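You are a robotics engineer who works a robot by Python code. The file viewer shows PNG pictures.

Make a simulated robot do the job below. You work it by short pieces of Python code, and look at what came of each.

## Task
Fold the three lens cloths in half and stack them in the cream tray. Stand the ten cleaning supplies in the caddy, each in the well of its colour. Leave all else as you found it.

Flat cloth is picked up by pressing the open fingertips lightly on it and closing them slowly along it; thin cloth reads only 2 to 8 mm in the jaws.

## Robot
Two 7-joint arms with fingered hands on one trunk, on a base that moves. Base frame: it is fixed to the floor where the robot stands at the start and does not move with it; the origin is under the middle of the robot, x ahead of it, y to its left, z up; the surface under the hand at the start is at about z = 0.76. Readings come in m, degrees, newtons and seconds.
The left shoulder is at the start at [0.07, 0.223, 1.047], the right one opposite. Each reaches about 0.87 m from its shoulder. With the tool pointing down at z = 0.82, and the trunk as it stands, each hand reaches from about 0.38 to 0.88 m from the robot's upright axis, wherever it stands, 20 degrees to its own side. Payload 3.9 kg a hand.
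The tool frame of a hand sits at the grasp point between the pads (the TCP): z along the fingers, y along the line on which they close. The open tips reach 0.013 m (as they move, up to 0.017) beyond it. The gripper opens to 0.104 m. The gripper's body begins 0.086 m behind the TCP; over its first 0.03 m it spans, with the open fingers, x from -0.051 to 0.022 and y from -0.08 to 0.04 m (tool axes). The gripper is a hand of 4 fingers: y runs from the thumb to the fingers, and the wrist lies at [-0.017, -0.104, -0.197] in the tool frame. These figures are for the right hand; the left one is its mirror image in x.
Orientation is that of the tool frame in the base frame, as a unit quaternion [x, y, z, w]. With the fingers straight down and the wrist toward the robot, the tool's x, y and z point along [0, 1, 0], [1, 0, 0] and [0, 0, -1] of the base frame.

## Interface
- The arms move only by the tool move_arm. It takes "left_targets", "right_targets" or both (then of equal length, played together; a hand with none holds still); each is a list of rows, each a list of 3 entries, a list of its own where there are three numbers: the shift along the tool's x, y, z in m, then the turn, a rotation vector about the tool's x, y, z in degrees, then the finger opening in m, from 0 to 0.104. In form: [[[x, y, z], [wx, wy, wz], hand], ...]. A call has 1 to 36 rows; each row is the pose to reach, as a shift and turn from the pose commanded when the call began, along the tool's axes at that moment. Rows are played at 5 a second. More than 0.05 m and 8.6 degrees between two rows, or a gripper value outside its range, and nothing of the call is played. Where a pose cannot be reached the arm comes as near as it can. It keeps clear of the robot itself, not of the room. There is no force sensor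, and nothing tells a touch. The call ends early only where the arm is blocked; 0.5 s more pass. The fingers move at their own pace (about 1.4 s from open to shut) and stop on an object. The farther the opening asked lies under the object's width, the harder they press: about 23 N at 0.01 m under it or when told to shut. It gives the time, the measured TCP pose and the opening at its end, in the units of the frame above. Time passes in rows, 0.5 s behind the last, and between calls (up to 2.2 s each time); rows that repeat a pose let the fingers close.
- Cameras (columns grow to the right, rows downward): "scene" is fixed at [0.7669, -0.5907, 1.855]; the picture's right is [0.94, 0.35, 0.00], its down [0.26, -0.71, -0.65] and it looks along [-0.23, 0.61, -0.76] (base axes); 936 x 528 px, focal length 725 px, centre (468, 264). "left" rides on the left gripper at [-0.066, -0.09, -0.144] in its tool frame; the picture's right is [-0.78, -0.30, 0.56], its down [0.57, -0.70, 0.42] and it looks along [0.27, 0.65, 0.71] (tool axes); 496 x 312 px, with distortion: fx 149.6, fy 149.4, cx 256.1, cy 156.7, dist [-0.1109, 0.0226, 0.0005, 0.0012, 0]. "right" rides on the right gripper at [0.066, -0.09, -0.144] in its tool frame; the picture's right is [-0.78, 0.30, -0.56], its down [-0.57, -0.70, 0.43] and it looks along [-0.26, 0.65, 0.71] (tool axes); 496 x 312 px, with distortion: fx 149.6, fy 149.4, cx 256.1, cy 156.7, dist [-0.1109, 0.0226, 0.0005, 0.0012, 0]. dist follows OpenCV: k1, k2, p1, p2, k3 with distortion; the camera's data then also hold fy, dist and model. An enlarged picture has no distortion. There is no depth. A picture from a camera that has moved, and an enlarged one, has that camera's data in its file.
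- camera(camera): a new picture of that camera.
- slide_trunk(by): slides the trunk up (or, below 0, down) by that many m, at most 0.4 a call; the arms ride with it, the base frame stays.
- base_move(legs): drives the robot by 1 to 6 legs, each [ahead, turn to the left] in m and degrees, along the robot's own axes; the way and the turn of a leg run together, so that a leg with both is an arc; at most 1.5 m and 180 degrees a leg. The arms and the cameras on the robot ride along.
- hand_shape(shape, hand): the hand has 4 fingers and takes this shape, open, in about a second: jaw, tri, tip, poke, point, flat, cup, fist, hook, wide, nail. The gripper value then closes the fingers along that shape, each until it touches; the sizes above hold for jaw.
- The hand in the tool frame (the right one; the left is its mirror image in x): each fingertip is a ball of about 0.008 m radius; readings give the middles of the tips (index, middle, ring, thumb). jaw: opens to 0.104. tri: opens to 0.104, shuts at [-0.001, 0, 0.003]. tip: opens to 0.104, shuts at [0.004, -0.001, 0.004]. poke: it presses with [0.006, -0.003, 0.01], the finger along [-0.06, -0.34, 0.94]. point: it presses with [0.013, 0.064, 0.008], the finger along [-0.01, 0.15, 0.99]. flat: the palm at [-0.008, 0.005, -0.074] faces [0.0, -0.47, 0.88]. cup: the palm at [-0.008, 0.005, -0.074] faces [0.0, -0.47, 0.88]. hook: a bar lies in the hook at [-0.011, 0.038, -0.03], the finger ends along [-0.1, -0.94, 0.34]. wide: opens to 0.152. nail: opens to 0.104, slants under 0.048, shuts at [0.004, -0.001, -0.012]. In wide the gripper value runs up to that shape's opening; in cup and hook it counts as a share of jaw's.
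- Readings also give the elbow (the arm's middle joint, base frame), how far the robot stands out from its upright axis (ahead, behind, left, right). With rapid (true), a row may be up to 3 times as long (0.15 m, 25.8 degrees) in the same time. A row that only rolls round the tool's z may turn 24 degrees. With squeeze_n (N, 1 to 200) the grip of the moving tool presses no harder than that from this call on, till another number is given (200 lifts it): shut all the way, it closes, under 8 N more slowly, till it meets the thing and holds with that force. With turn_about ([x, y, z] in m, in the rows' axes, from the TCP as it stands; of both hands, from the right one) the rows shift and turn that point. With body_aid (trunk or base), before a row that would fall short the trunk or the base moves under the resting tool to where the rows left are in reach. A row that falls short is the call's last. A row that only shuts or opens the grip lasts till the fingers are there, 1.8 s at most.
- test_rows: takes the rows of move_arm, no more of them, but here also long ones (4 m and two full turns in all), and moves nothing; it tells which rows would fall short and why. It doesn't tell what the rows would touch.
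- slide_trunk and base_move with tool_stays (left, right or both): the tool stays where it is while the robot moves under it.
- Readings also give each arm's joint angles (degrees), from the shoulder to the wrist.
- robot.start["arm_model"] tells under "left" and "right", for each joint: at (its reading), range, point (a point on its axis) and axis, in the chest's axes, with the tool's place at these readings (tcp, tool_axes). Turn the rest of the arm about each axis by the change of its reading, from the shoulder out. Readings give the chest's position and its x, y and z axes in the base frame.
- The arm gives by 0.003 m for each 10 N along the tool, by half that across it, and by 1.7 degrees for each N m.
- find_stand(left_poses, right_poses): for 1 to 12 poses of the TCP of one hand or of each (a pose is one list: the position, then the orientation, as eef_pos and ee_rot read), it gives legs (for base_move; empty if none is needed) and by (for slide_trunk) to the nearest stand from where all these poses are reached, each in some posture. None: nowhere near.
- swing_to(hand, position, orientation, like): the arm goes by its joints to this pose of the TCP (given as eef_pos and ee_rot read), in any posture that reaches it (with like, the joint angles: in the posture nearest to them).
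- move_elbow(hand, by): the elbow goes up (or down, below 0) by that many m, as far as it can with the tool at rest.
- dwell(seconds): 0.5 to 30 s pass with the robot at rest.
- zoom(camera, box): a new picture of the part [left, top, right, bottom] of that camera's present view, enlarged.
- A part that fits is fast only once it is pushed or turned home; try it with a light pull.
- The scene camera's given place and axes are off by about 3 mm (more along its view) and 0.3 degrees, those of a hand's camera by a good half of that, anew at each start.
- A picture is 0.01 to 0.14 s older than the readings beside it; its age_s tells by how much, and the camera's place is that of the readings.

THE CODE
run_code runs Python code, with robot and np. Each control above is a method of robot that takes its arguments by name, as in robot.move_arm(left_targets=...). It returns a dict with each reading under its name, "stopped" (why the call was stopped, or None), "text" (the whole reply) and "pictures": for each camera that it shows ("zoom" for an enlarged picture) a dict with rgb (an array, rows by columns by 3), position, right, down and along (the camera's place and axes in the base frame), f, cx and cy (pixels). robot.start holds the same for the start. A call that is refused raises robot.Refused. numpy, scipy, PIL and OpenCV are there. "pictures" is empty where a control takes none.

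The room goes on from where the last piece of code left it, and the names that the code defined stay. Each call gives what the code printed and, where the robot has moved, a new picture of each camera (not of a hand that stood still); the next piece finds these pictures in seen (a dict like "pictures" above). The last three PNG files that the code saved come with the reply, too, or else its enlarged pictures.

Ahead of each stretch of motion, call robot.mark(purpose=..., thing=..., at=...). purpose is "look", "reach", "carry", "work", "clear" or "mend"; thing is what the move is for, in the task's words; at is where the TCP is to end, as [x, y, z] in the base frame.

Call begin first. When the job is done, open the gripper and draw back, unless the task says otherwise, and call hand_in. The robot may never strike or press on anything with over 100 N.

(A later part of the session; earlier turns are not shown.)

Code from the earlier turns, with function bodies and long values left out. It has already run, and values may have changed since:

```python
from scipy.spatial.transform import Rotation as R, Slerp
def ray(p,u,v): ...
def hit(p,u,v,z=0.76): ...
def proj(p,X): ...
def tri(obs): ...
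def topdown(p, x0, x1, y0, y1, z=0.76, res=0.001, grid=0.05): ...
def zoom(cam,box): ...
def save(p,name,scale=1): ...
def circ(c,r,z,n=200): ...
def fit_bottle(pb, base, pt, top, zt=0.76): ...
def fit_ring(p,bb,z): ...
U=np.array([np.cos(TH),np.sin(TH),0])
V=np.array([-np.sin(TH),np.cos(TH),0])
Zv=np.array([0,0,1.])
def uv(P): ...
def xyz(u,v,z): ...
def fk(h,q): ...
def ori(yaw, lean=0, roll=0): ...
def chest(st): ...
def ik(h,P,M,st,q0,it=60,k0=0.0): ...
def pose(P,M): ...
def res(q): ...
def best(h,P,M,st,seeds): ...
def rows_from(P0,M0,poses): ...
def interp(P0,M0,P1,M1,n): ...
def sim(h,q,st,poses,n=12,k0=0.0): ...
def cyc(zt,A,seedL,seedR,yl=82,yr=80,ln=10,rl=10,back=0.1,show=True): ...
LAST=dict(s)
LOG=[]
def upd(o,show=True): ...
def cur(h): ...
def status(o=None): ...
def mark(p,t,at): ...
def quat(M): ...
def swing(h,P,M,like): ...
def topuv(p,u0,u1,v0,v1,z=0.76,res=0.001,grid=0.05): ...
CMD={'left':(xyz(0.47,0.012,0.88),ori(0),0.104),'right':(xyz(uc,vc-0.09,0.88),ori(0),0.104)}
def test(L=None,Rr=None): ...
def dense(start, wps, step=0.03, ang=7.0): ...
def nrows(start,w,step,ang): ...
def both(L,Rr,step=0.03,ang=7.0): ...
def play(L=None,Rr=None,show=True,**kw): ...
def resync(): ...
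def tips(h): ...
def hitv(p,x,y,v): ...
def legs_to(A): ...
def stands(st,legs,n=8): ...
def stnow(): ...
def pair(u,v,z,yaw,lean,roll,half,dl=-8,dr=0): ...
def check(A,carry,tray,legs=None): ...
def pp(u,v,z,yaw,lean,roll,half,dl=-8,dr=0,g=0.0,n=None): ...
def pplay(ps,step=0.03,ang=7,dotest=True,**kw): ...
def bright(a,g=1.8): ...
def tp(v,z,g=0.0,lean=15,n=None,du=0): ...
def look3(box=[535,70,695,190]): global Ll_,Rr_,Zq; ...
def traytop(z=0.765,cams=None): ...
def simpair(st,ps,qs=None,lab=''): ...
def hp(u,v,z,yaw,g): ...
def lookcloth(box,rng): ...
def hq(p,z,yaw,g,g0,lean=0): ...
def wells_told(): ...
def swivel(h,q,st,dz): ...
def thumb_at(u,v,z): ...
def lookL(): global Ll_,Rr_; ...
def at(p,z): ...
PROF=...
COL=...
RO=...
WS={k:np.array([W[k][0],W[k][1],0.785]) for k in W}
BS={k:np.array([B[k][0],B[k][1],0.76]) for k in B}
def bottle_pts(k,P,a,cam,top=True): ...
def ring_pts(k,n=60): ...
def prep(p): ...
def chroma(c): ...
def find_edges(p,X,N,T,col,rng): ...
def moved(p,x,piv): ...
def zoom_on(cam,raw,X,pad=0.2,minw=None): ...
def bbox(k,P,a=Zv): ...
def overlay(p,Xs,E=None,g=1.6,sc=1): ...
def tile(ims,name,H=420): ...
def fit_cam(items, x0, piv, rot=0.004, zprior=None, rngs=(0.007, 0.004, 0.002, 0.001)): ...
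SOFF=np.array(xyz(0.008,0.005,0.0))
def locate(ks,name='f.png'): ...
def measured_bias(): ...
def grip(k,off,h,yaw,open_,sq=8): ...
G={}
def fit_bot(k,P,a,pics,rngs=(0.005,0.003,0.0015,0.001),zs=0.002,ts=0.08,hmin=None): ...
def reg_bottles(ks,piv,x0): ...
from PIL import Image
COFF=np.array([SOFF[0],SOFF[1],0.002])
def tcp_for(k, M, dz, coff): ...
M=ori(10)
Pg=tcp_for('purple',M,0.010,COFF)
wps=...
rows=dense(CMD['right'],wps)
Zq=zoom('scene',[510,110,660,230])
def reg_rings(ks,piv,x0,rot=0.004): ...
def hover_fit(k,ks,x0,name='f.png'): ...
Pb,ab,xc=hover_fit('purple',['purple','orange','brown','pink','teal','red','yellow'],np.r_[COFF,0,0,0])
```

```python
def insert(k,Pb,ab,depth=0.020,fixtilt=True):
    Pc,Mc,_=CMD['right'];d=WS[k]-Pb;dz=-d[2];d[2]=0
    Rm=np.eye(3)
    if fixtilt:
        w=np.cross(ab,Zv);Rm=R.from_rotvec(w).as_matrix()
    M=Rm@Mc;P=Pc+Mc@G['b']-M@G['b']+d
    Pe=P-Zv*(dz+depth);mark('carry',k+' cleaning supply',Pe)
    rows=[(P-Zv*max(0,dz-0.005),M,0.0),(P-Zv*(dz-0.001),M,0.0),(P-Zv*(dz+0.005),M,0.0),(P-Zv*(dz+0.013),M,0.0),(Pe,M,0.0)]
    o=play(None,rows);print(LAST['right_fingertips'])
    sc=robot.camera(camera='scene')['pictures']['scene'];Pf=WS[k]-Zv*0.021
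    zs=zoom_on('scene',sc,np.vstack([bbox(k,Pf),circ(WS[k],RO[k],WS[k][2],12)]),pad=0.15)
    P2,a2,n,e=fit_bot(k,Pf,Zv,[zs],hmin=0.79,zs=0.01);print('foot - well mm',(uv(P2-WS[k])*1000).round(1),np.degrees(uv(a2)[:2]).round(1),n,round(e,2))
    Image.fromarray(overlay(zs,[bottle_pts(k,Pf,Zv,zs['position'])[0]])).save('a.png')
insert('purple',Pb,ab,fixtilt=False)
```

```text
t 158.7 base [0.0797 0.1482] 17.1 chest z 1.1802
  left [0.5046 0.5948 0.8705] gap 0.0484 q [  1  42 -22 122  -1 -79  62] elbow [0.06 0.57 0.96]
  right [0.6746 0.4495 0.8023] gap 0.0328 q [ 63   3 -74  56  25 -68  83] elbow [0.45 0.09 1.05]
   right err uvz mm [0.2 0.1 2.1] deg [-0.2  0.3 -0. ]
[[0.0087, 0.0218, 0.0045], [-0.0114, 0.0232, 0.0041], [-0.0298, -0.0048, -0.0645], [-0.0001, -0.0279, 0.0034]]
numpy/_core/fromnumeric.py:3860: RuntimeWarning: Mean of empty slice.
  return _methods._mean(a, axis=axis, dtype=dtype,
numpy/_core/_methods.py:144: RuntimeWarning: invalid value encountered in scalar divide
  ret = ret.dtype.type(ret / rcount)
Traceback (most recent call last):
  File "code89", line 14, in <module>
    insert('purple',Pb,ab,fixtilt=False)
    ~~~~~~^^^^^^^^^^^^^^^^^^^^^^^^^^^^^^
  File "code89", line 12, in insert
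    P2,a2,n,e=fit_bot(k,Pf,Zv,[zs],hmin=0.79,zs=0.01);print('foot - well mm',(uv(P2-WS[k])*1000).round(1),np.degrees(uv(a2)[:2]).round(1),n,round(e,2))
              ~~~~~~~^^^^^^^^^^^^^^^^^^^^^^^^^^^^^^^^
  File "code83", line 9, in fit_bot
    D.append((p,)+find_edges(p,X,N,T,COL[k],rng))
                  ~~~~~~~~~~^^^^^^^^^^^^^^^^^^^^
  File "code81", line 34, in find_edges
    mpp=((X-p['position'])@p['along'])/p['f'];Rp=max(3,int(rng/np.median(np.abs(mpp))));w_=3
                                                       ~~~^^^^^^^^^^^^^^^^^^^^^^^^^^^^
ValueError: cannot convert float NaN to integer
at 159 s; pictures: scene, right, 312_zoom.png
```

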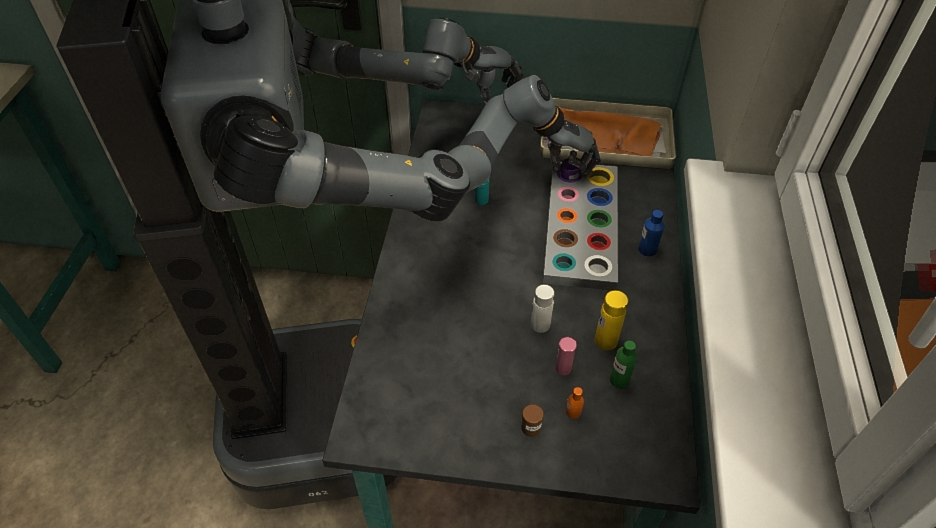

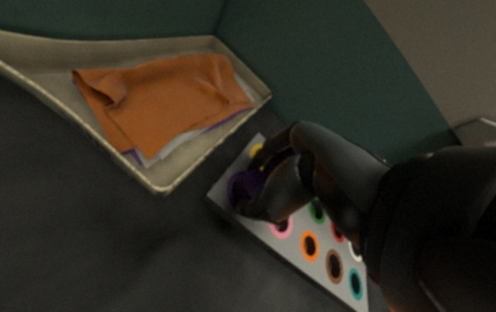

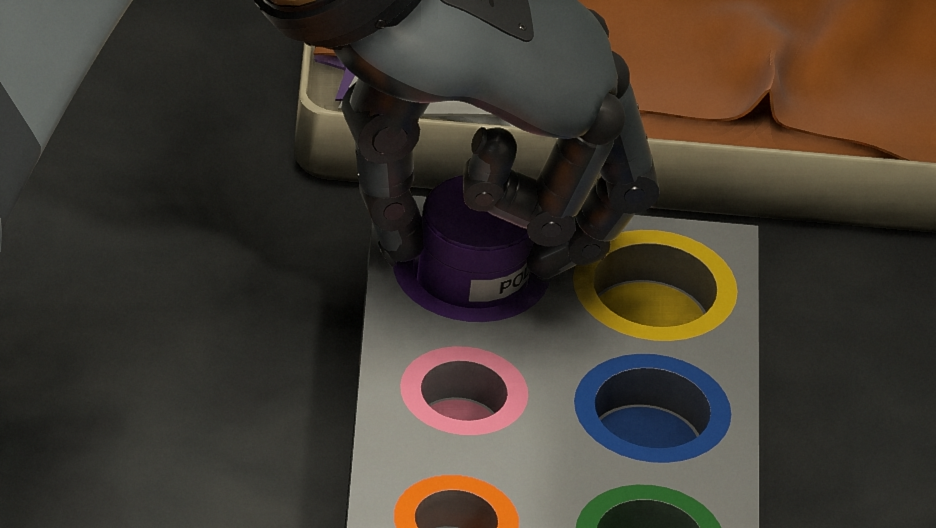

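```python
from scipy.interpolate import CubicSpline, PchipInterpolator
OFFS=[(np.array([0.7951,-0.1627]),np.array([3.2,-0.8,2.5])),(np.array([0.6822,0.451]),np.array([8.1,2.8,1.6]))]
def offguess(P):
    p=uv(P)[:2];w=np.array([1/(np.linalg.norm(p-a)+0.01)**1.5 for a,b in OFFS]);o=(w[:,None]*np.array([b for a,b in OFFS])).sum(0)/w.sum()/1000
    return U*o[0]+V*o[1]+Zv*o[2]
def flow(start,wps,step=0.046,first=0.022,last=0.012,acc=0.012):
    # smooth path through waypoints (P,yaw-matrix,gap), eased in and out
    Ps=np.array([start[0]]+[w[0] for w in wps]);Ms=[start[1]]+[w[1] for w in wps];gs=[start[2]]+[w[2] for w in wps]
    s=np.r_[0,np.cumsum(np.linalg.norm(np.diff(Ps,axis=0),axis=1))];f=PchipInterpolator(s,np.array([uv(p) for p in Ps]))
    t=np.linspace(0,s[-1],800);C=f(t);al=np.r_[0,np.cumsum(np.linalg.norm(np.diff(C,axis=0),axis=1))];Lt=al[-1]
    for n in range(2,60):
        i=np.arange(n);d=np.minimum(np.minimum(first+acc*i,last+acc*(n-1-i)),step)
        if d.sum()>=Lt: break
    d*=Lt/d.sum();ti=np.interp(np.cumsum(d),al,t);out=[]
    from scipy.spatial.transform import Slerp
    sl=Slerp(s,R.from_matrix(np.array(Ms)))
    for x in ti:
        x=min(x,s[-1]);j=min(np.searchsorted(s,x-1e-9),len(s)-1);out.append((xyz(*f(x)),sl(x).as_matrix(),gs[max(j,1)]))
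    out[-1]=(wps[-1][0],wps[-1][1],wps[-1][2]);return out
def release(k,up,gap=None,drift=np.zeros(3)):
    Pc,Mc,_=CMD['right'];g=gap or LAST['right_gripper']+0.018
    Pe=Pc+Zv*up+drift;mark('clear',k+' cleaning supply',Pe)
    rows=[(Pc,Mc,g),(Pc+Zv*0.008,Mc,g)]+dense((Pc+Zv*0.008,Mc,g),[(Pe,Mc,g)],step=0.024)
    return play(None,rows,show=False)
print([k for k in LAST if 'right' in k])
```

```text
['right_eef_pos', 'right_ee_rot', 'right_finger_gap', 'right_shape', 'right_fingertips', 'right_joint angles', 'right_elbow', "right joints allow a turn about the tool's z of"]
at 159 s; pictures: none, as the robot has not moved
```

```python
def release(k,up,gap=None,drift=np.zeros(3)):
    Pc,Mc,_=CMD['right'];g=gap or LAST['right_finger_gap']+0.02
    Pe=Pc+Zv*up+drift;mark('clear',k+' cleaning supply',Pe)
    rows=[(Pc,Mc,g),(Pc+Zv*0.008,Mc,g)]+dense((Pc+Zv*0.008,Mc,g),[(Pe,Mc,g)],step=0.024)
    return play(None,rows,show=False)
def pre(k,clear=0.026): return BS[k]-offguess(BS[k])+Zv*(PROF[k][4]+clear)
def go(rows,purpose,thing,**kw):
    o=robot.test_rows(right_targets=rows_from(*CMD['right'][:2],rows))
    if 'every row is in reach' not in o['text']: print(o['text'][:700]);raise RuntimeError('short')
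    mark(purpose,thing,rows[-1][0]);return play(None,rows,**kw)
release('purple',0.036)
g=0.046;Pp=pre('pink',0.03)
rows=flow(CMD['right'],[(xyz(0.675,0.41,0.868),ori(10),g),(xyz(0.68,0.25,0.905),ori(7),g),(xyz(0.685,0.09,0.918),ori(3),g),(xyz(0.688,0.01,0.908),ori(1),g),(Pp+Zv*0.018+V*0.006,ori(0),g),(Pp,ori(0),g)])
print(np.array([uv(r[0]) for r in rows]).round(3))
go(rows,'reach','pink cleaning supply')
off=locate(['pink','yellow','green','white'])
```

```text
[[ 0.675  0.434  0.851]
 [ 0.675  0.407  0.869]
 [ 0.676  0.365  0.884]
 [ 0.678  0.322  0.894]
 [ 0.679  0.278  0.901]
 [ 0.68   0.234  0.907]
 [ 0.682  0.19   0.912]
 [ 0.683  0.146  0.916]
 [ 0.685  0.102  0.918]
 [ 0.686  0.057  0.916]
 [ 0.688  0.014  0.909]
 [ 0.689 -0.017  0.894]
 [ 0.689 -0.031  0.876]
 [ 0.689 -0.034  0.865]]
t 164.2 base [0.0797 0.1482] 17.1 chest z 1.1806
  left [0.5045 0.5948 0.8704] gap 0.0484 q [  1  42 -22 122  -1 -78  62] elbow [0.06 0.57 0.96]
  right [ 0.6891 -0.034   0.8649] gap 0.0456 q [ 14  85 -40 123  32 -57  77] elbow [ 0.35 -0.3   1.14]
   right err uvz mm [-0.3 -0.   0.1] deg [-0.2 -0.   0.1]
scene-told uvz mm [4.1 0.4 1.8] rot [-0.35 -0.49 -0.59] n [126, 177, 79, 157] err mm 0.2
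at 164 s; pictures: scene, right, f.png
```

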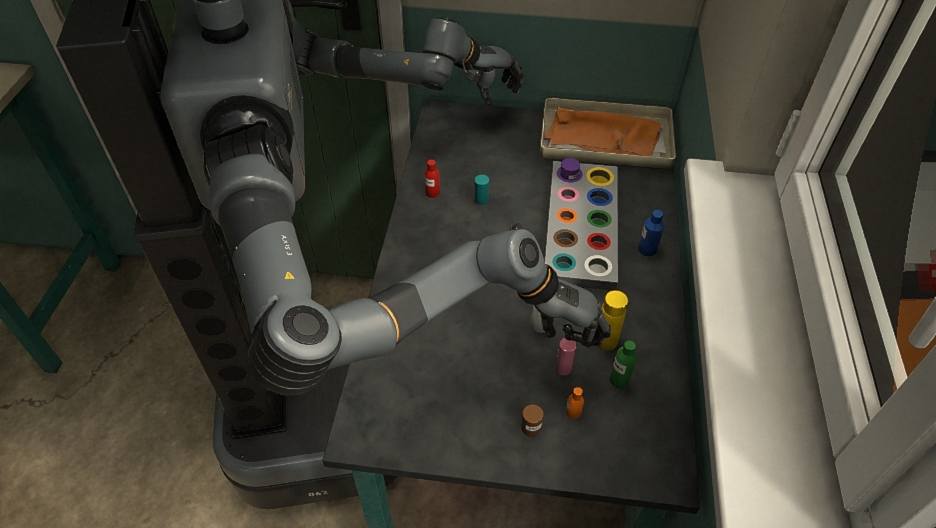

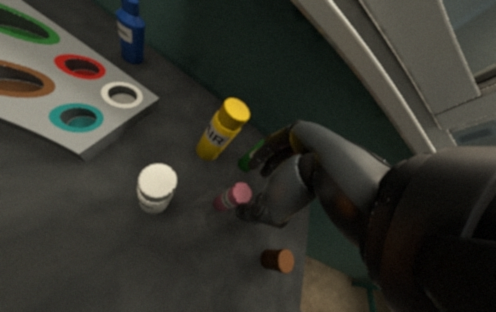

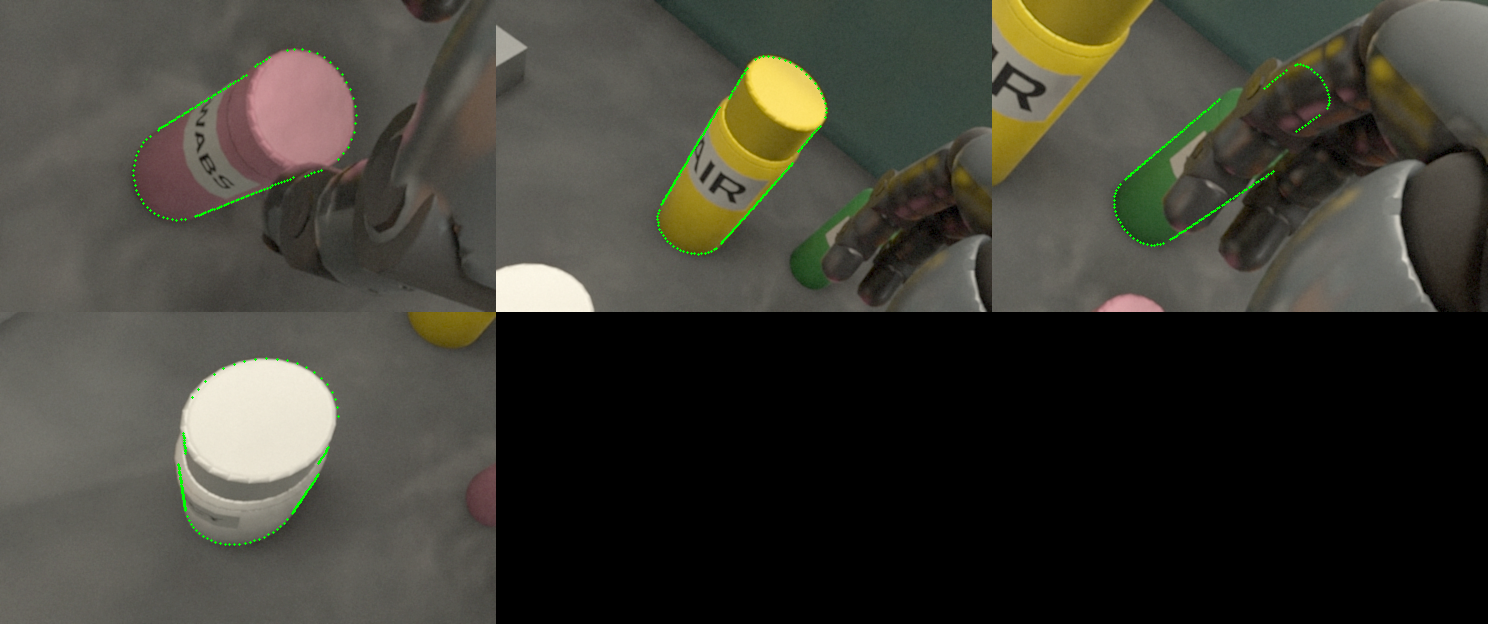

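```python
OFFS.append((uv(BS['pink'])[:2],uv(off)*1000))
grip('pink',off,0.062,0,0.046)
assert 0.015<LAST['right_finger_gap']<0.032
k='pink';M=ori(10);Pg=tcp_for(k,M,0.008,offguess(WS[k]));P0=CMD['right'][0]
rows=flow(CMD['right'],[(P0+Zv*0.05+U*0.002,ori(0),0),(xyz(0.697,-0.01,0.915),ori(1),0),(xyz(0.697,0.06,0.93),ori(3),0),(xyz(0.685,0.22,0.905),ori(7),0),(Pg-V*0.03+Zv*0.022,M,0),(Pg,M,0)],first=0.015,last=0.008)
go(rows,'carry','pink cleaning supply')
Pb,ab,xc=hover_fit(k,['pink','brown','teal','orange','white','yellow'],np.r_[offguess(WS[k]),np.radians([-0.2,-0.25,-0.57])])
```

```text
t 166.6 base [0.0797 0.1482] 17.1 chest z 1.1793
  left [0.5046 0.5948 0.8703] gap 0.0484 q [  1  42 -22 122  -1 -79  62] elbow [0.06 0.57 0.96]
  right [ 0.6886 -0.0338  0.82  ] gap 0.0218 q [ 14  80 -44 118  26 -55  79] elbow [ 0.35 -0.29  1.12]
   right err uvz mm [-0.5  0.3 -0.1] deg [-0.2 -0.   0.1]
[[0.0082, 0.0162, 0.004], [-0.0111, 0.0179, 0.0053], [-0.03, -0.0069, -0.0539], [-0.0003, -0.022, 0.0029]]
t 170.1 base [0.0797 0.1482] 17.1 chest z 1.1797
  left [0.5047 0.595  0.8703] gap 0.0484 q [  1  42 -22 122  -1 -79  62] elbow [0.06 0.57 0.96]
  right [0.6727 0.385  0.8533] gap 0.0191 q [ 59  19 -68  81  24 -79  81] elbow [0.48 0.01 1.05]
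   right err uvz mm [-1.3  0.2  0.1] deg [ 0.  -0.2  0.1]
reg [7.7 2.4 1.7] [-0.13 -0.15 -0.55] [41, 60, 60, 41, 60, 60] 0.1
foot - expected mm [-0.5  1.1 -1.1] foot - well [-1.8  1.   7.1] tilt uv deg [ 0.8 -1. ] [47, 108] 0.18
at 170 s; pictures: scene, right, f.png
```

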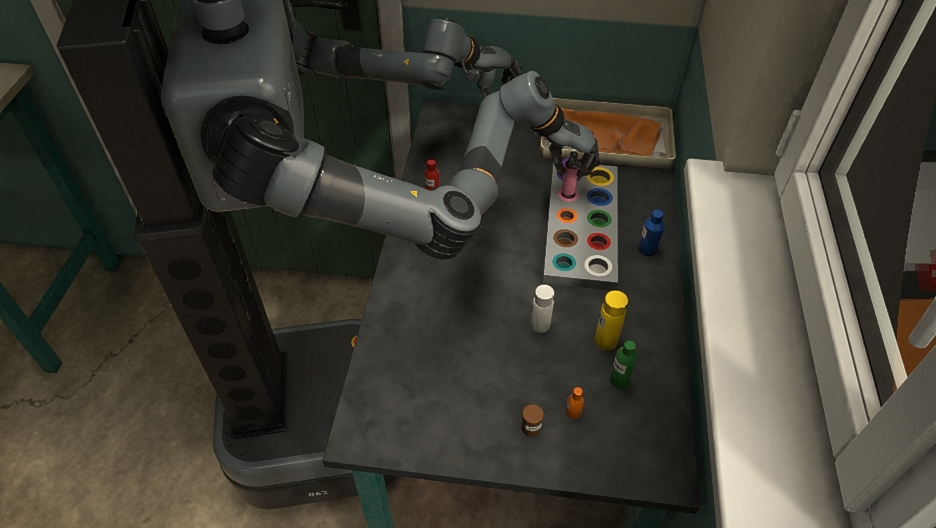

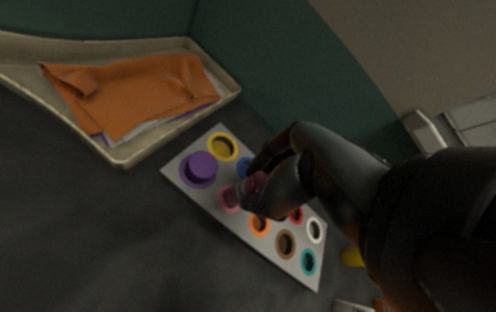

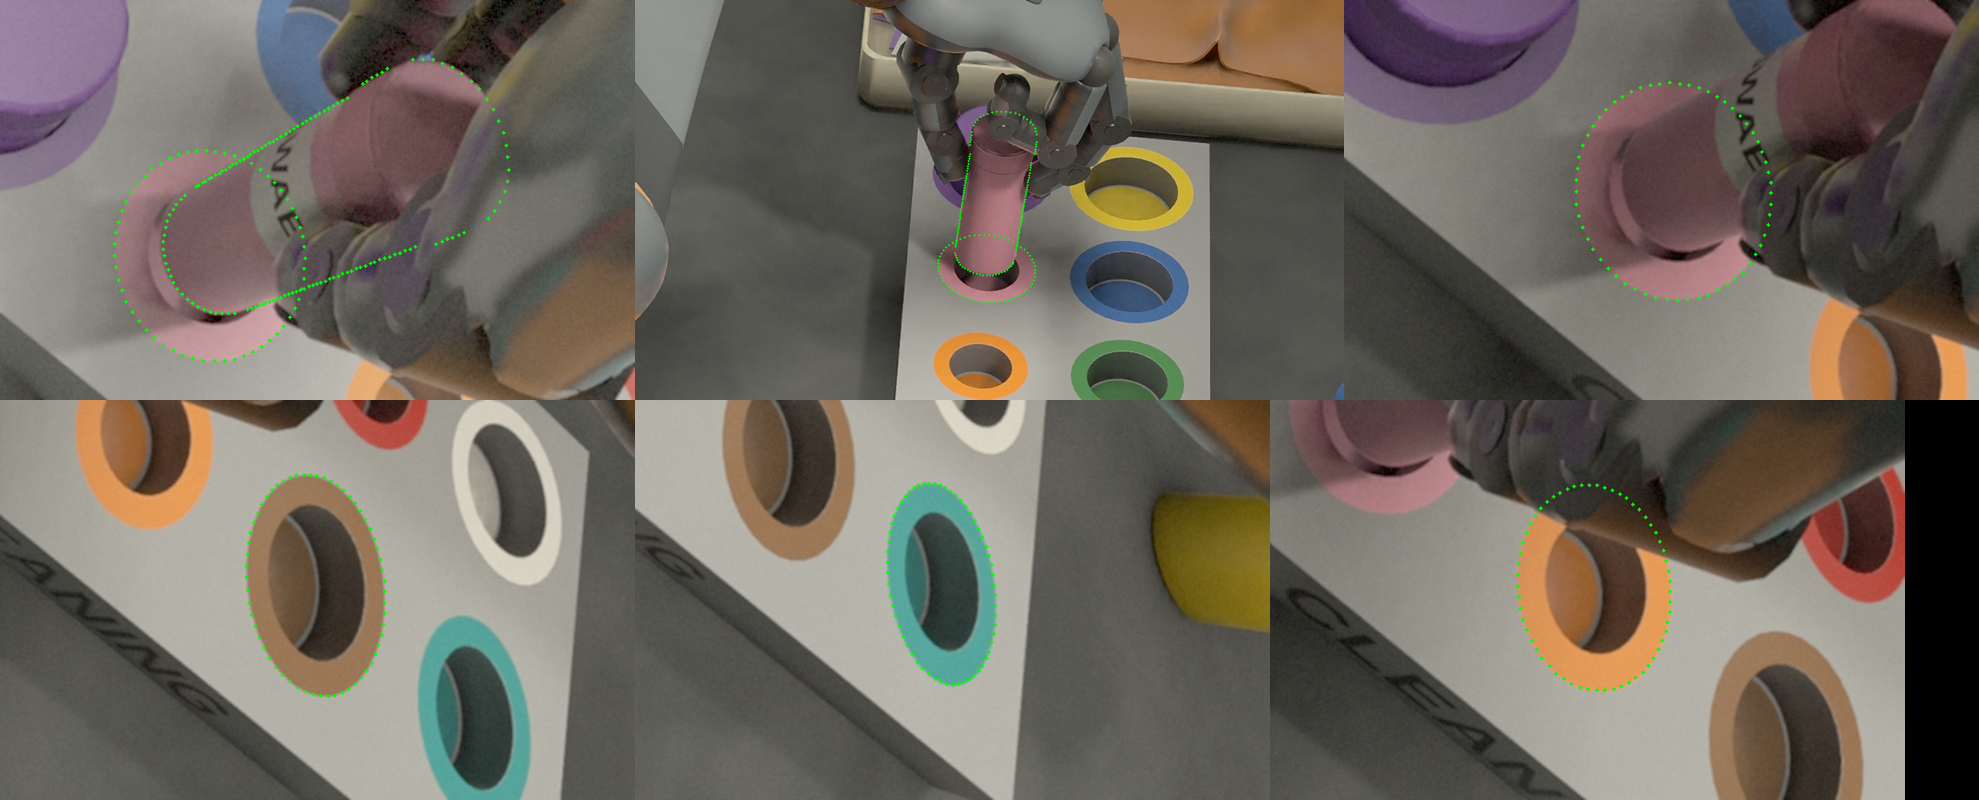

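```python
o=robot.camera(camera='right');print({k:v for k,v in o.items() if k not in('pictures','text')});print(o['text'][:500])
p=o['pictures']['right'];P1,M1=cur('right');print(uv(p['position']-(P1+M1@np.array([0.066,-0.09,-0.144])))*1000, LAST['right_fingertips'])
print(uv(LOG[-1]['pictures']['right']['position']-p['position'])*1000)
Pb,ab,xc=hover_fit(k,['pink','brown','teal','orange','white','yellow'],xc)
```

```text
{'stopped': None, 'taken': ''}
taken
[-0.2  0.5 -0.4] [[0.0082, 0.0162, 0.004], [-0.0118, 0.0174, 0.004], [-0.0296, -0.0052, -0.064], [-0.0006, -0.0216, 0.0027]]
Traceback (most recent call last):
  File "code93", line 3, in <module>
    print(uv(LOG[-1]['pictures']['right']['position']-p['position'])*1000)
             ~~~^^^^
IndexError: list index out of range
at 170 s; pictures: none, as the robot has not moved
```

```python
def insert(k,Pb,ab,depth=0.018,fixtilt=True,kb=0.6):
    Pc,Mc,_=CMD['right'];d=WS[k]-Pb;dz=-d[2];d[2]=0;bias=measured_bias();bias[2]=0
    P1,M1=cur('right');b=M1.T@(Pb-xc[:3]-P1)
    Rm=np.eye(3)
    if fixtilt: Rm=R.from_rotvec(np.cross(ab,Zv)).as_matrix()
    M=Rm@Mc;P=Pc+Mc@b-M@b+d+kb*bias
    Pe=P-Zv*(dz+depth);mark('carry',k+' cleaning supply',Pe)
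    rows=[(P-Zv*max(0.001,dz-0.005),M,0.0),(P-Zv*(dz-0.001),M,0.0),(P-Zv*(dz+0.004),M,0.0),(P-Zv*(dz+0.012),M,0.0),(Pe,M,0.0)]
    o=play(None,rows);print(LAST['right_fingertips']);seat(k)
def seat(k):
    sc=robot.camera(camera='scene')['pictures']['scene'];Pf=WS[k]-Zv*0.019
    zs=zoom_on('scene',sc,np.vstack([bbox(k,Pf),circ(WS[k],RO[k],WS[k][2],12)]),pad=0.15)
    X=bottle_pts(k,Pf,Zv,zs['position'])[0]
    rr=robot.camera(camera='right')['pictures']['right'];zh=zoom_on('right',rr,np.vstack([bbox(k,Pf-xc[:3]),circ(WS[k]-xc[:3],RO[k],WS[k][2]-xc[2],12)]),pad=0.1)
    ims=[overlay(zs,[X[X[:,2]>0.786]])]
    if zh is not None: ims.append(bright(zh['rgb'],2.2))
    tile(ims,'a.png',480)
OFFS.append((uv(WS['pink'])[:2],uv(xc[:3])*1000))
insert('pink',Pb,ab,fixtilt=False)
```

```text
t 171.5 base [0.0797 0.1482] 17.1 chest z 1.1789
  left [0.5045 0.5949 0.8702] gap 0.0484 q [  1  42 -22 122  -1 -79  62] elbow [0.06 0.57 0.96]
  right [0.6739 0.3844 0.8289] gap 0.0203 q [ 58  18 -71  78  24 -76  83] elbow [0.47 0.02 1.04]
   right err uvz mm [-1.1  0.5  0.8] deg [-0.1 -0.1  0.1]
[[0.0082, 0.0162, 0.004], [-0.0118, 0.0174, 0.004], [-0.0296, -0.0052, -0.064], [-0.0006, -0.0216, 0.0027]]
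at 171 s; pictures: scene, right, a.png
```

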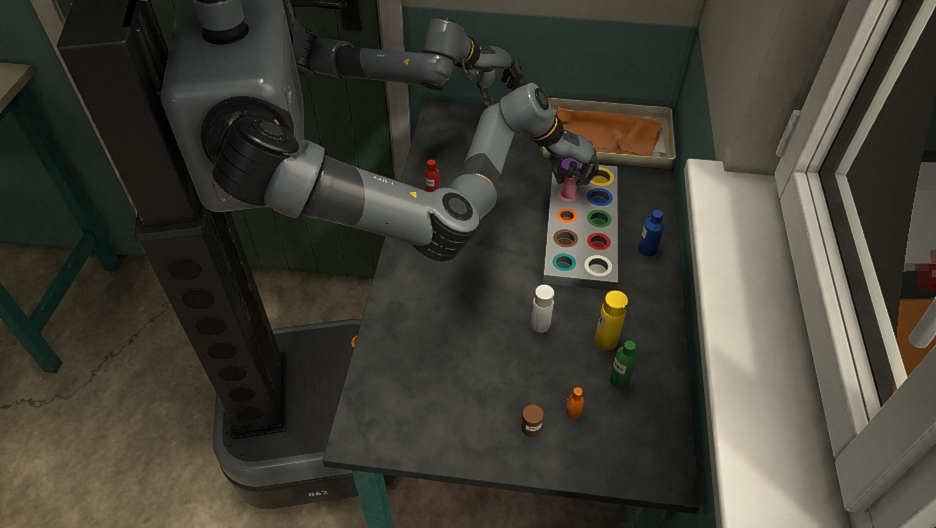

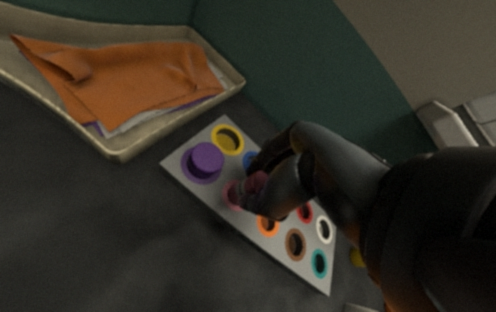

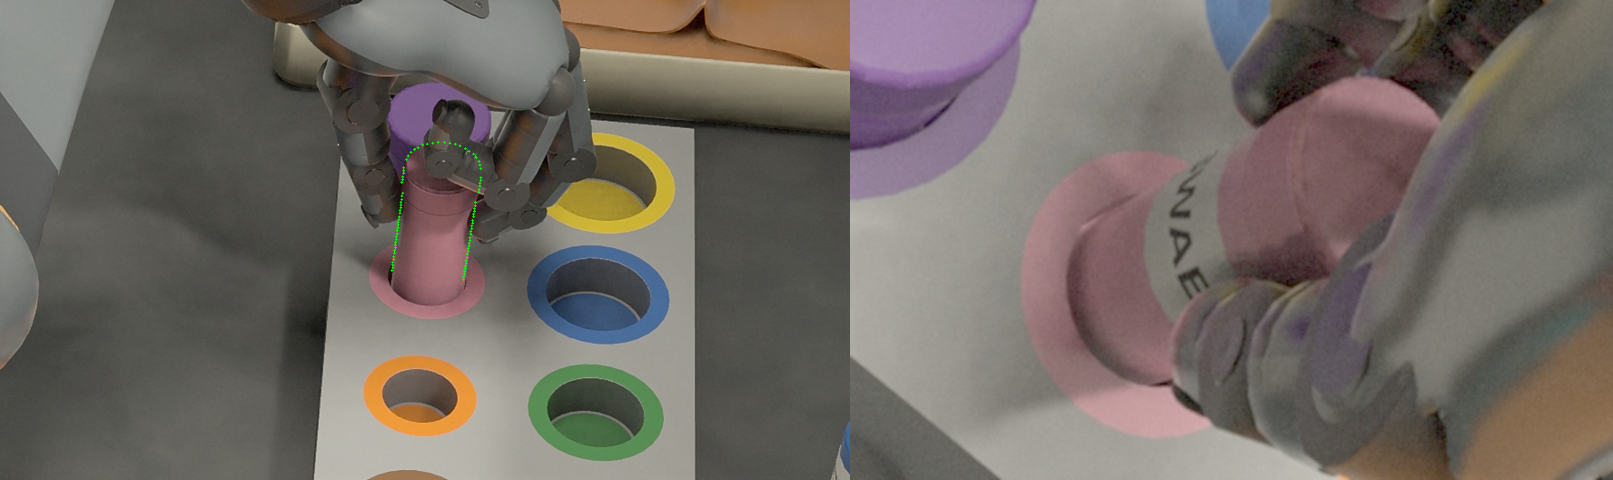

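```python
release('pink',0.042,gap=0.042)
g=0.043;Pp=pre('orange',0.02)
rows=flow(CMD['right'],[(xyz(0.677,0.33,0.893),ori(10),g),(xyz(0.685,0.2,0.912),ori(10),g),(xyz(0.692,0.07,0.918),ori(10),g),(xyz(0.70,-0.03,0.907),ori(10),g),(Pp+Zv*0.025+V*0.012,ori(10),g),(Pp,ori(10),g)])
go(rows,'reach','orange cleaning supply')
off=locate(['orange','yellow','green','white'])
```

```text
t 177.2 base [0.0797 0.1482] 17.1 chest z 1.1793
  left [0.5046 0.5948 0.8704] gap 0.0484 q [  1  42 -22 122  -1 -79  62] elbow [0.06 0.57 0.96]
  right [ 0.7093 -0.1184  0.8476] gap 0.0413 q [  8  95 -39 114  43 -33  62] elbow [ 0.33 -0.31  1.19]
   right err uvz mm [-0.8 -0.1  0.2] deg [-0.1  0.1  0.2]
scene-told uvz mm [ 3.7 -0.2  2.5] rot [-0.25 -0.23 -0.4 ] n [90, 177, 122, 155] err mm 0.2
at 177 s; pictures: scene, right, f.png
```

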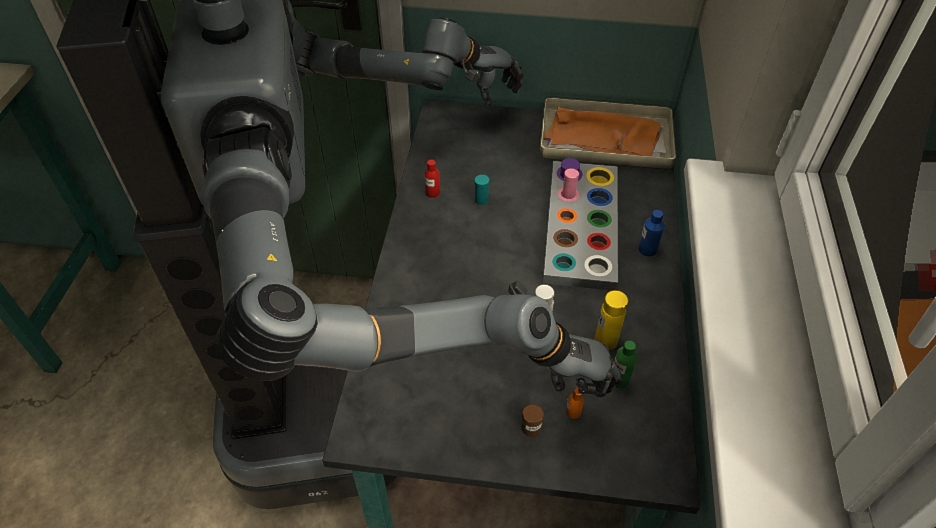

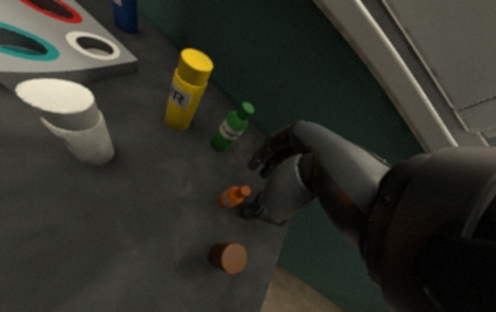

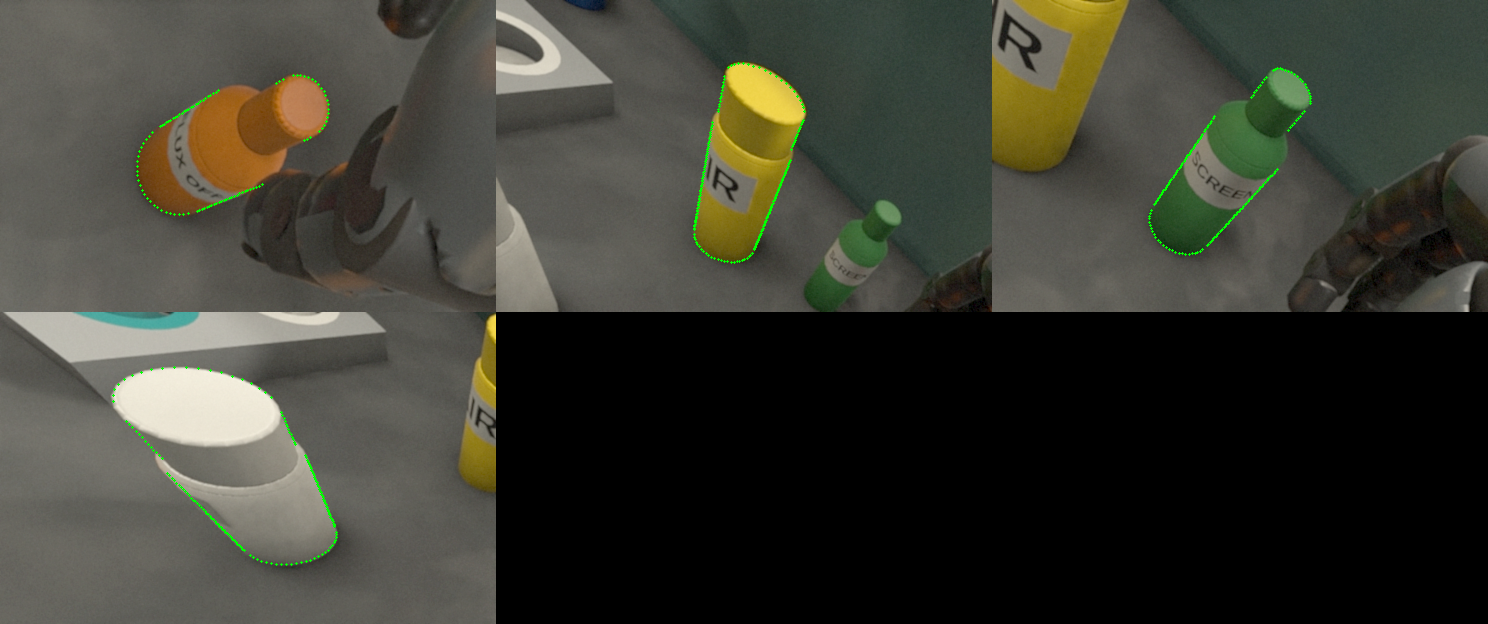

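```python
k='orange';OFFS.append((uv(BS[k])[:2],uv(off)*1000))
grip(k,off,0.040,10,0.043)
assert 0.012<LAST['right_finger_gap']<0.03
M=ori(10);Pg=tcp_for(k,M,0.008,offguess(WS[k]))+U*0.001;P0=CMD['right'][0]
rows=flow(CMD['right'],[(P0+Zv*0.04+V*0.004,M,0),(xyz(0.703,-0.06,0.895),M,0),(xyz(0.697,0.05,0.92),M,0),(xyz(0.685,0.19,0.892),M,0),(Pg-V*0.025+Zv*0.022,M,0),(Pg,M,0)],first=0.015,last=0.008)
go(rows,'carry',k+' cleaning supply')
Pb,ab,xc=hover_fit(k,['orange','brown','teal','white','yellow','blue'],np.r_[offguess(WS[k]),np.radians([-0.2,-0.2,-0.55])])
```

```text
t 179.9 base [0.0797 0.1482] 17.1 chest z 1.1793
  left [0.5047 0.5948 0.8704] gap 0.0484 q [  1  42 -22 122  -1 -79  62] elbow [0.06 0.57 0.96]
  right [ 0.7099 -0.1174  0.7972] gap 0.0195 q [  7  86 -41 108  36 -32  62] elbow [ 0.33 -0.31  1.15]
   right err uvz mm [-0.7  0.2 -0.1] deg [-0.1  0.1  0.4]
[[0.0073, 0.0179, 0.004], [-0.0106, 0.0178, 0.0045], [-0.0298, -0.0073, -0.059], [0.0003, -0.0169, 0.003]]
t 183.4 base [0.0797 0.1482] 17.1 chest z 1.1795
  left [0.5047 0.5949 0.8703] gap 0.0484 q [  1  42 -22 122  -1 -79  62] elbow [0.06 0.57 0.96]
  right [0.6749 0.3212 0.8319] gap 0.0191 q [ 51  29 -67  91  21 -78  80] elbow [ 0.47 -0.05  1.03]
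   right err uvz mm [-0.5 -0.1  0.9] deg [-0.1 -0.1  0.1]
reg [7.  1.8 1.3] [-0.11 -0.38 -0.5 ] [39, 37, 60, 39, 59, 42] 0.08
foot - expected mm [-0.4 -0.5  0.4] foot - well [-0.1 -1.   8.8] tilt uv deg [4.  0.4] [42, 65] 0.19
at 183 s; pictures: scene, right, f.png
```

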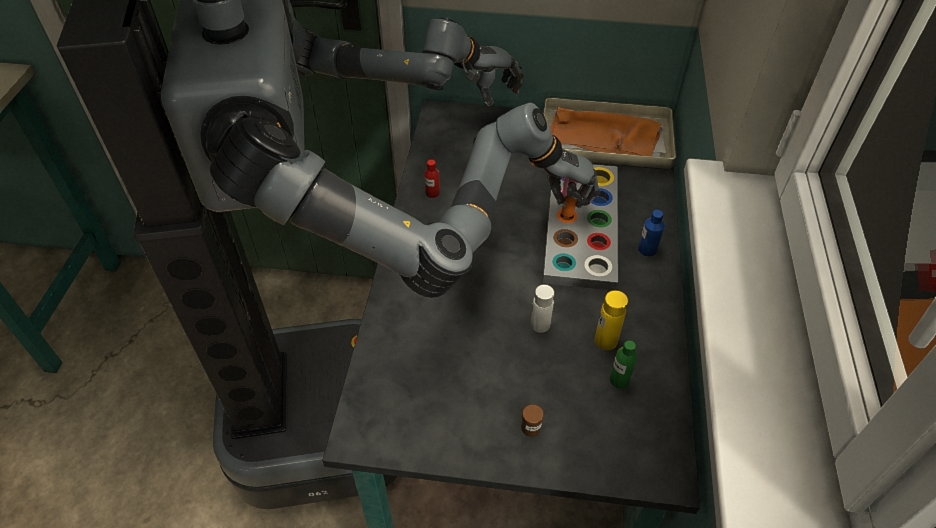

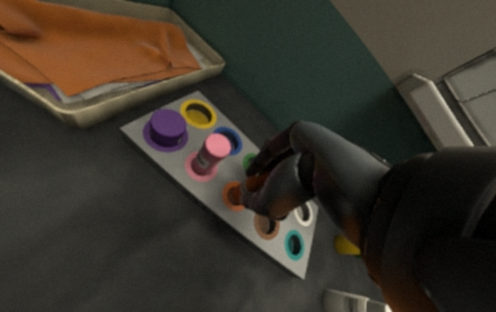

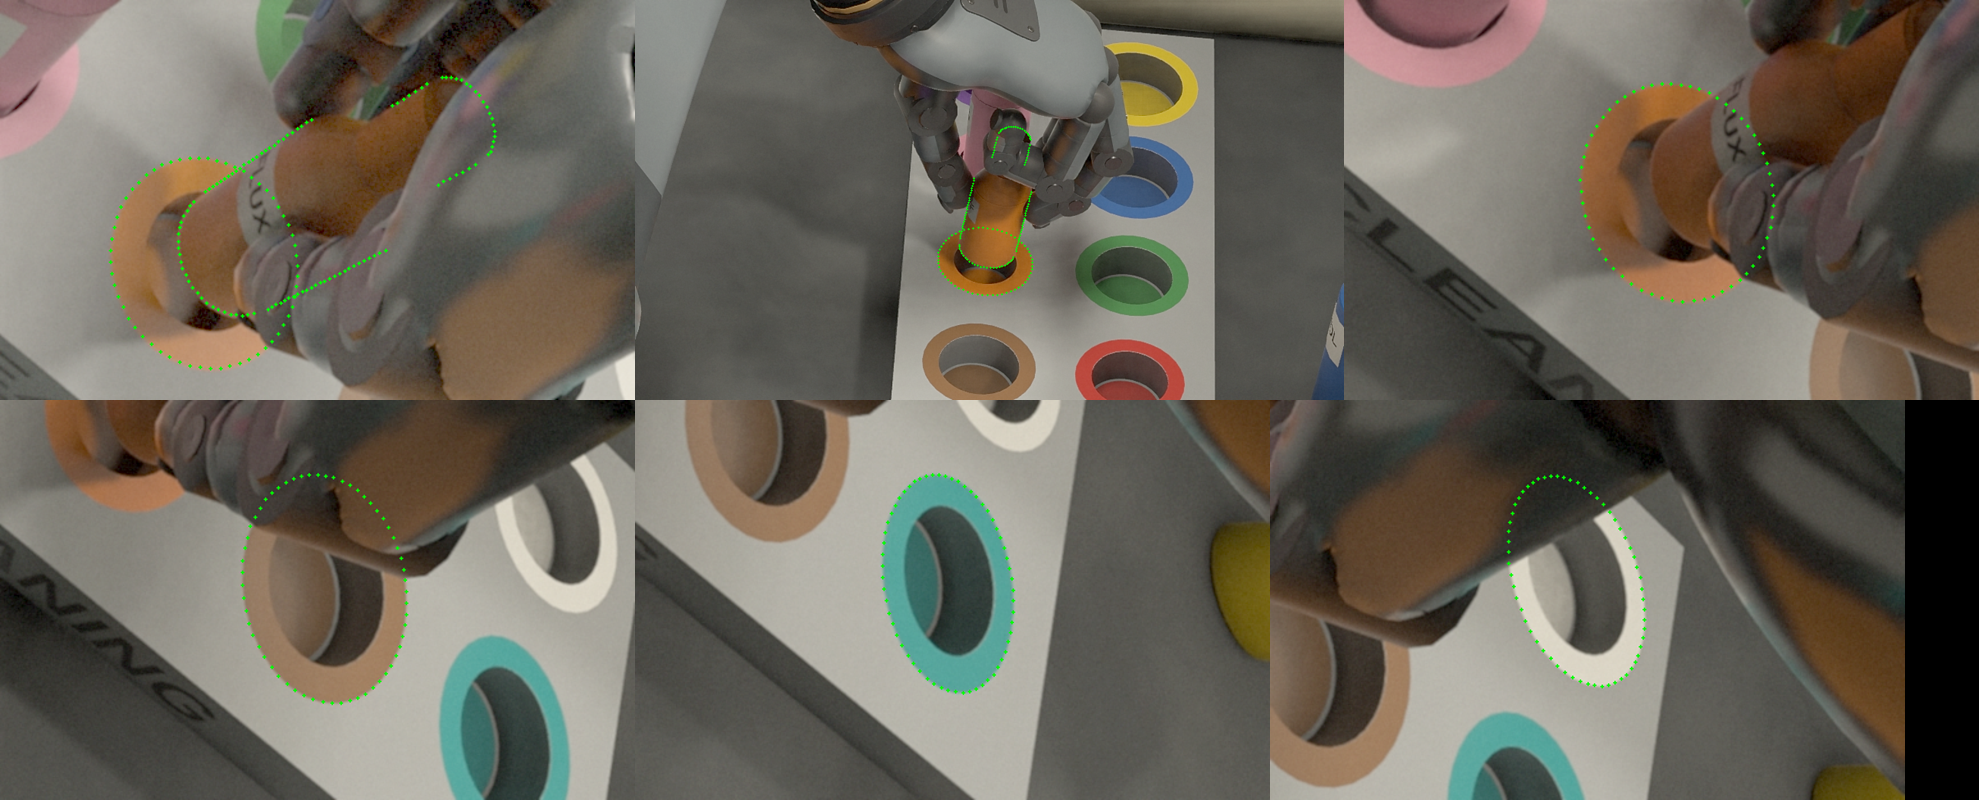

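```python
OFFS.append((uv(WS[k])[:2],uv(xc[:3])*1000))
insert(k,Pb,ab,fixtilt=True,kb=0.3)
```

```text
t 184.9 base [0.0797 0.1482] 17.1 chest z 1.1795
  left [0.5045 0.5949 0.8704] gap 0.0484 q [  1  42 -22 122  -1 -79  62] elbow [0.06 0.57 0.96]
  right [0.6714 0.3225 0.8049] gap 0.0191 q [ 48  28 -70  90  14 -75  84] elbow [ 0.46 -0.05  1.02]
   right err uvz mm [-1.3  0.6  0.8] deg [-0.   0.1  0.1]
[[0.0073, 0.0179, 0.004], [-0.0106, 0.0178, 0.0045], [-0.0305, -0.0053, -0.0629], [0.0003, -0.0169, 0.003]]
at 185 s; pictures: scene, right, a.png
```

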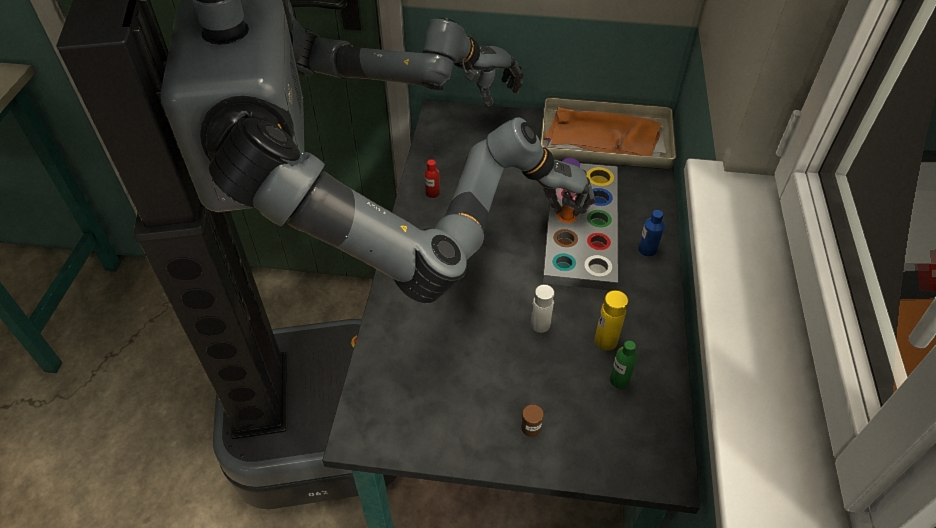

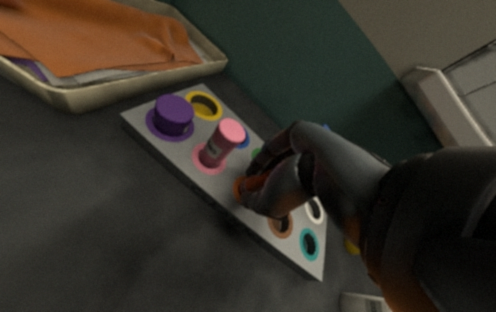

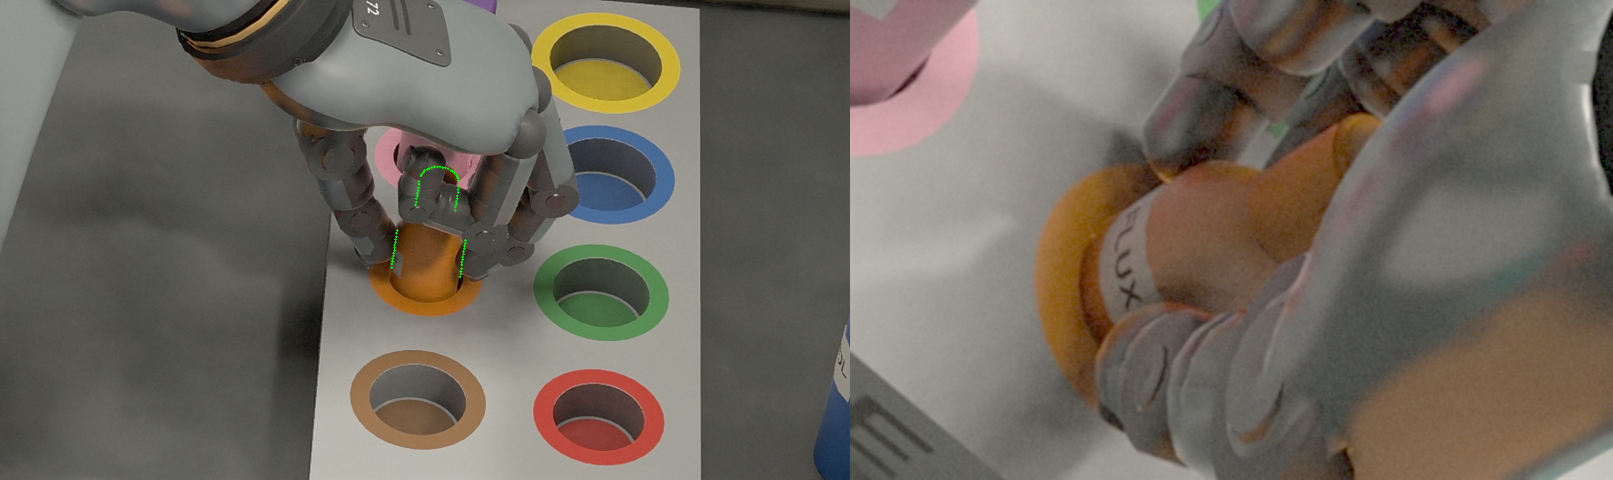

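```python
release('orange',0.052,gap=0.041)
g=0.051;Pp=pre('brown',0.028)
rows=flow(CMD['right'],[(xyz(0.672,0.26,0.882),ori(10),g),(xyz(0.67,0.15,0.903),ori(11),g),(xyz(0.665,0.05,0.907),ori(12),g),(xyz(0.653,-0.06,0.893),ori(14),g),(Pp+Zv*0.025+V*0.015,ori(15),g),(Pp,ori(15),g)])
go(rows,'reach','brown cleaning supply')
off=locate(['brown','yellow','green','white'])
```

```text
t 190.3 base [0.0797 0.1482] 17.1 chest z 1.1813
  left [0.5047 0.5947 0.8704] gap 0.0484 q [  1  42 -22 122  -1 -78  62] elbow [0.06 0.57 0.96]
  right [ 0.6411 -0.1577  0.8351] gap 0.0491 q [  4 112 -54 116   5 -10 101] elbow [ 0.31 -0.3   1.27]
   right err uvz mm [-0.2 -0.2 -0.1] deg [-0.1  0.2  0.2]
scene-told uvz mm [3.4 0.1 2.7] rot [-0.39 -0.12 -0.25] n [97, 178, 126, 152] err mm 0.25
at 190 s; pictures: scene, right, f.png
```

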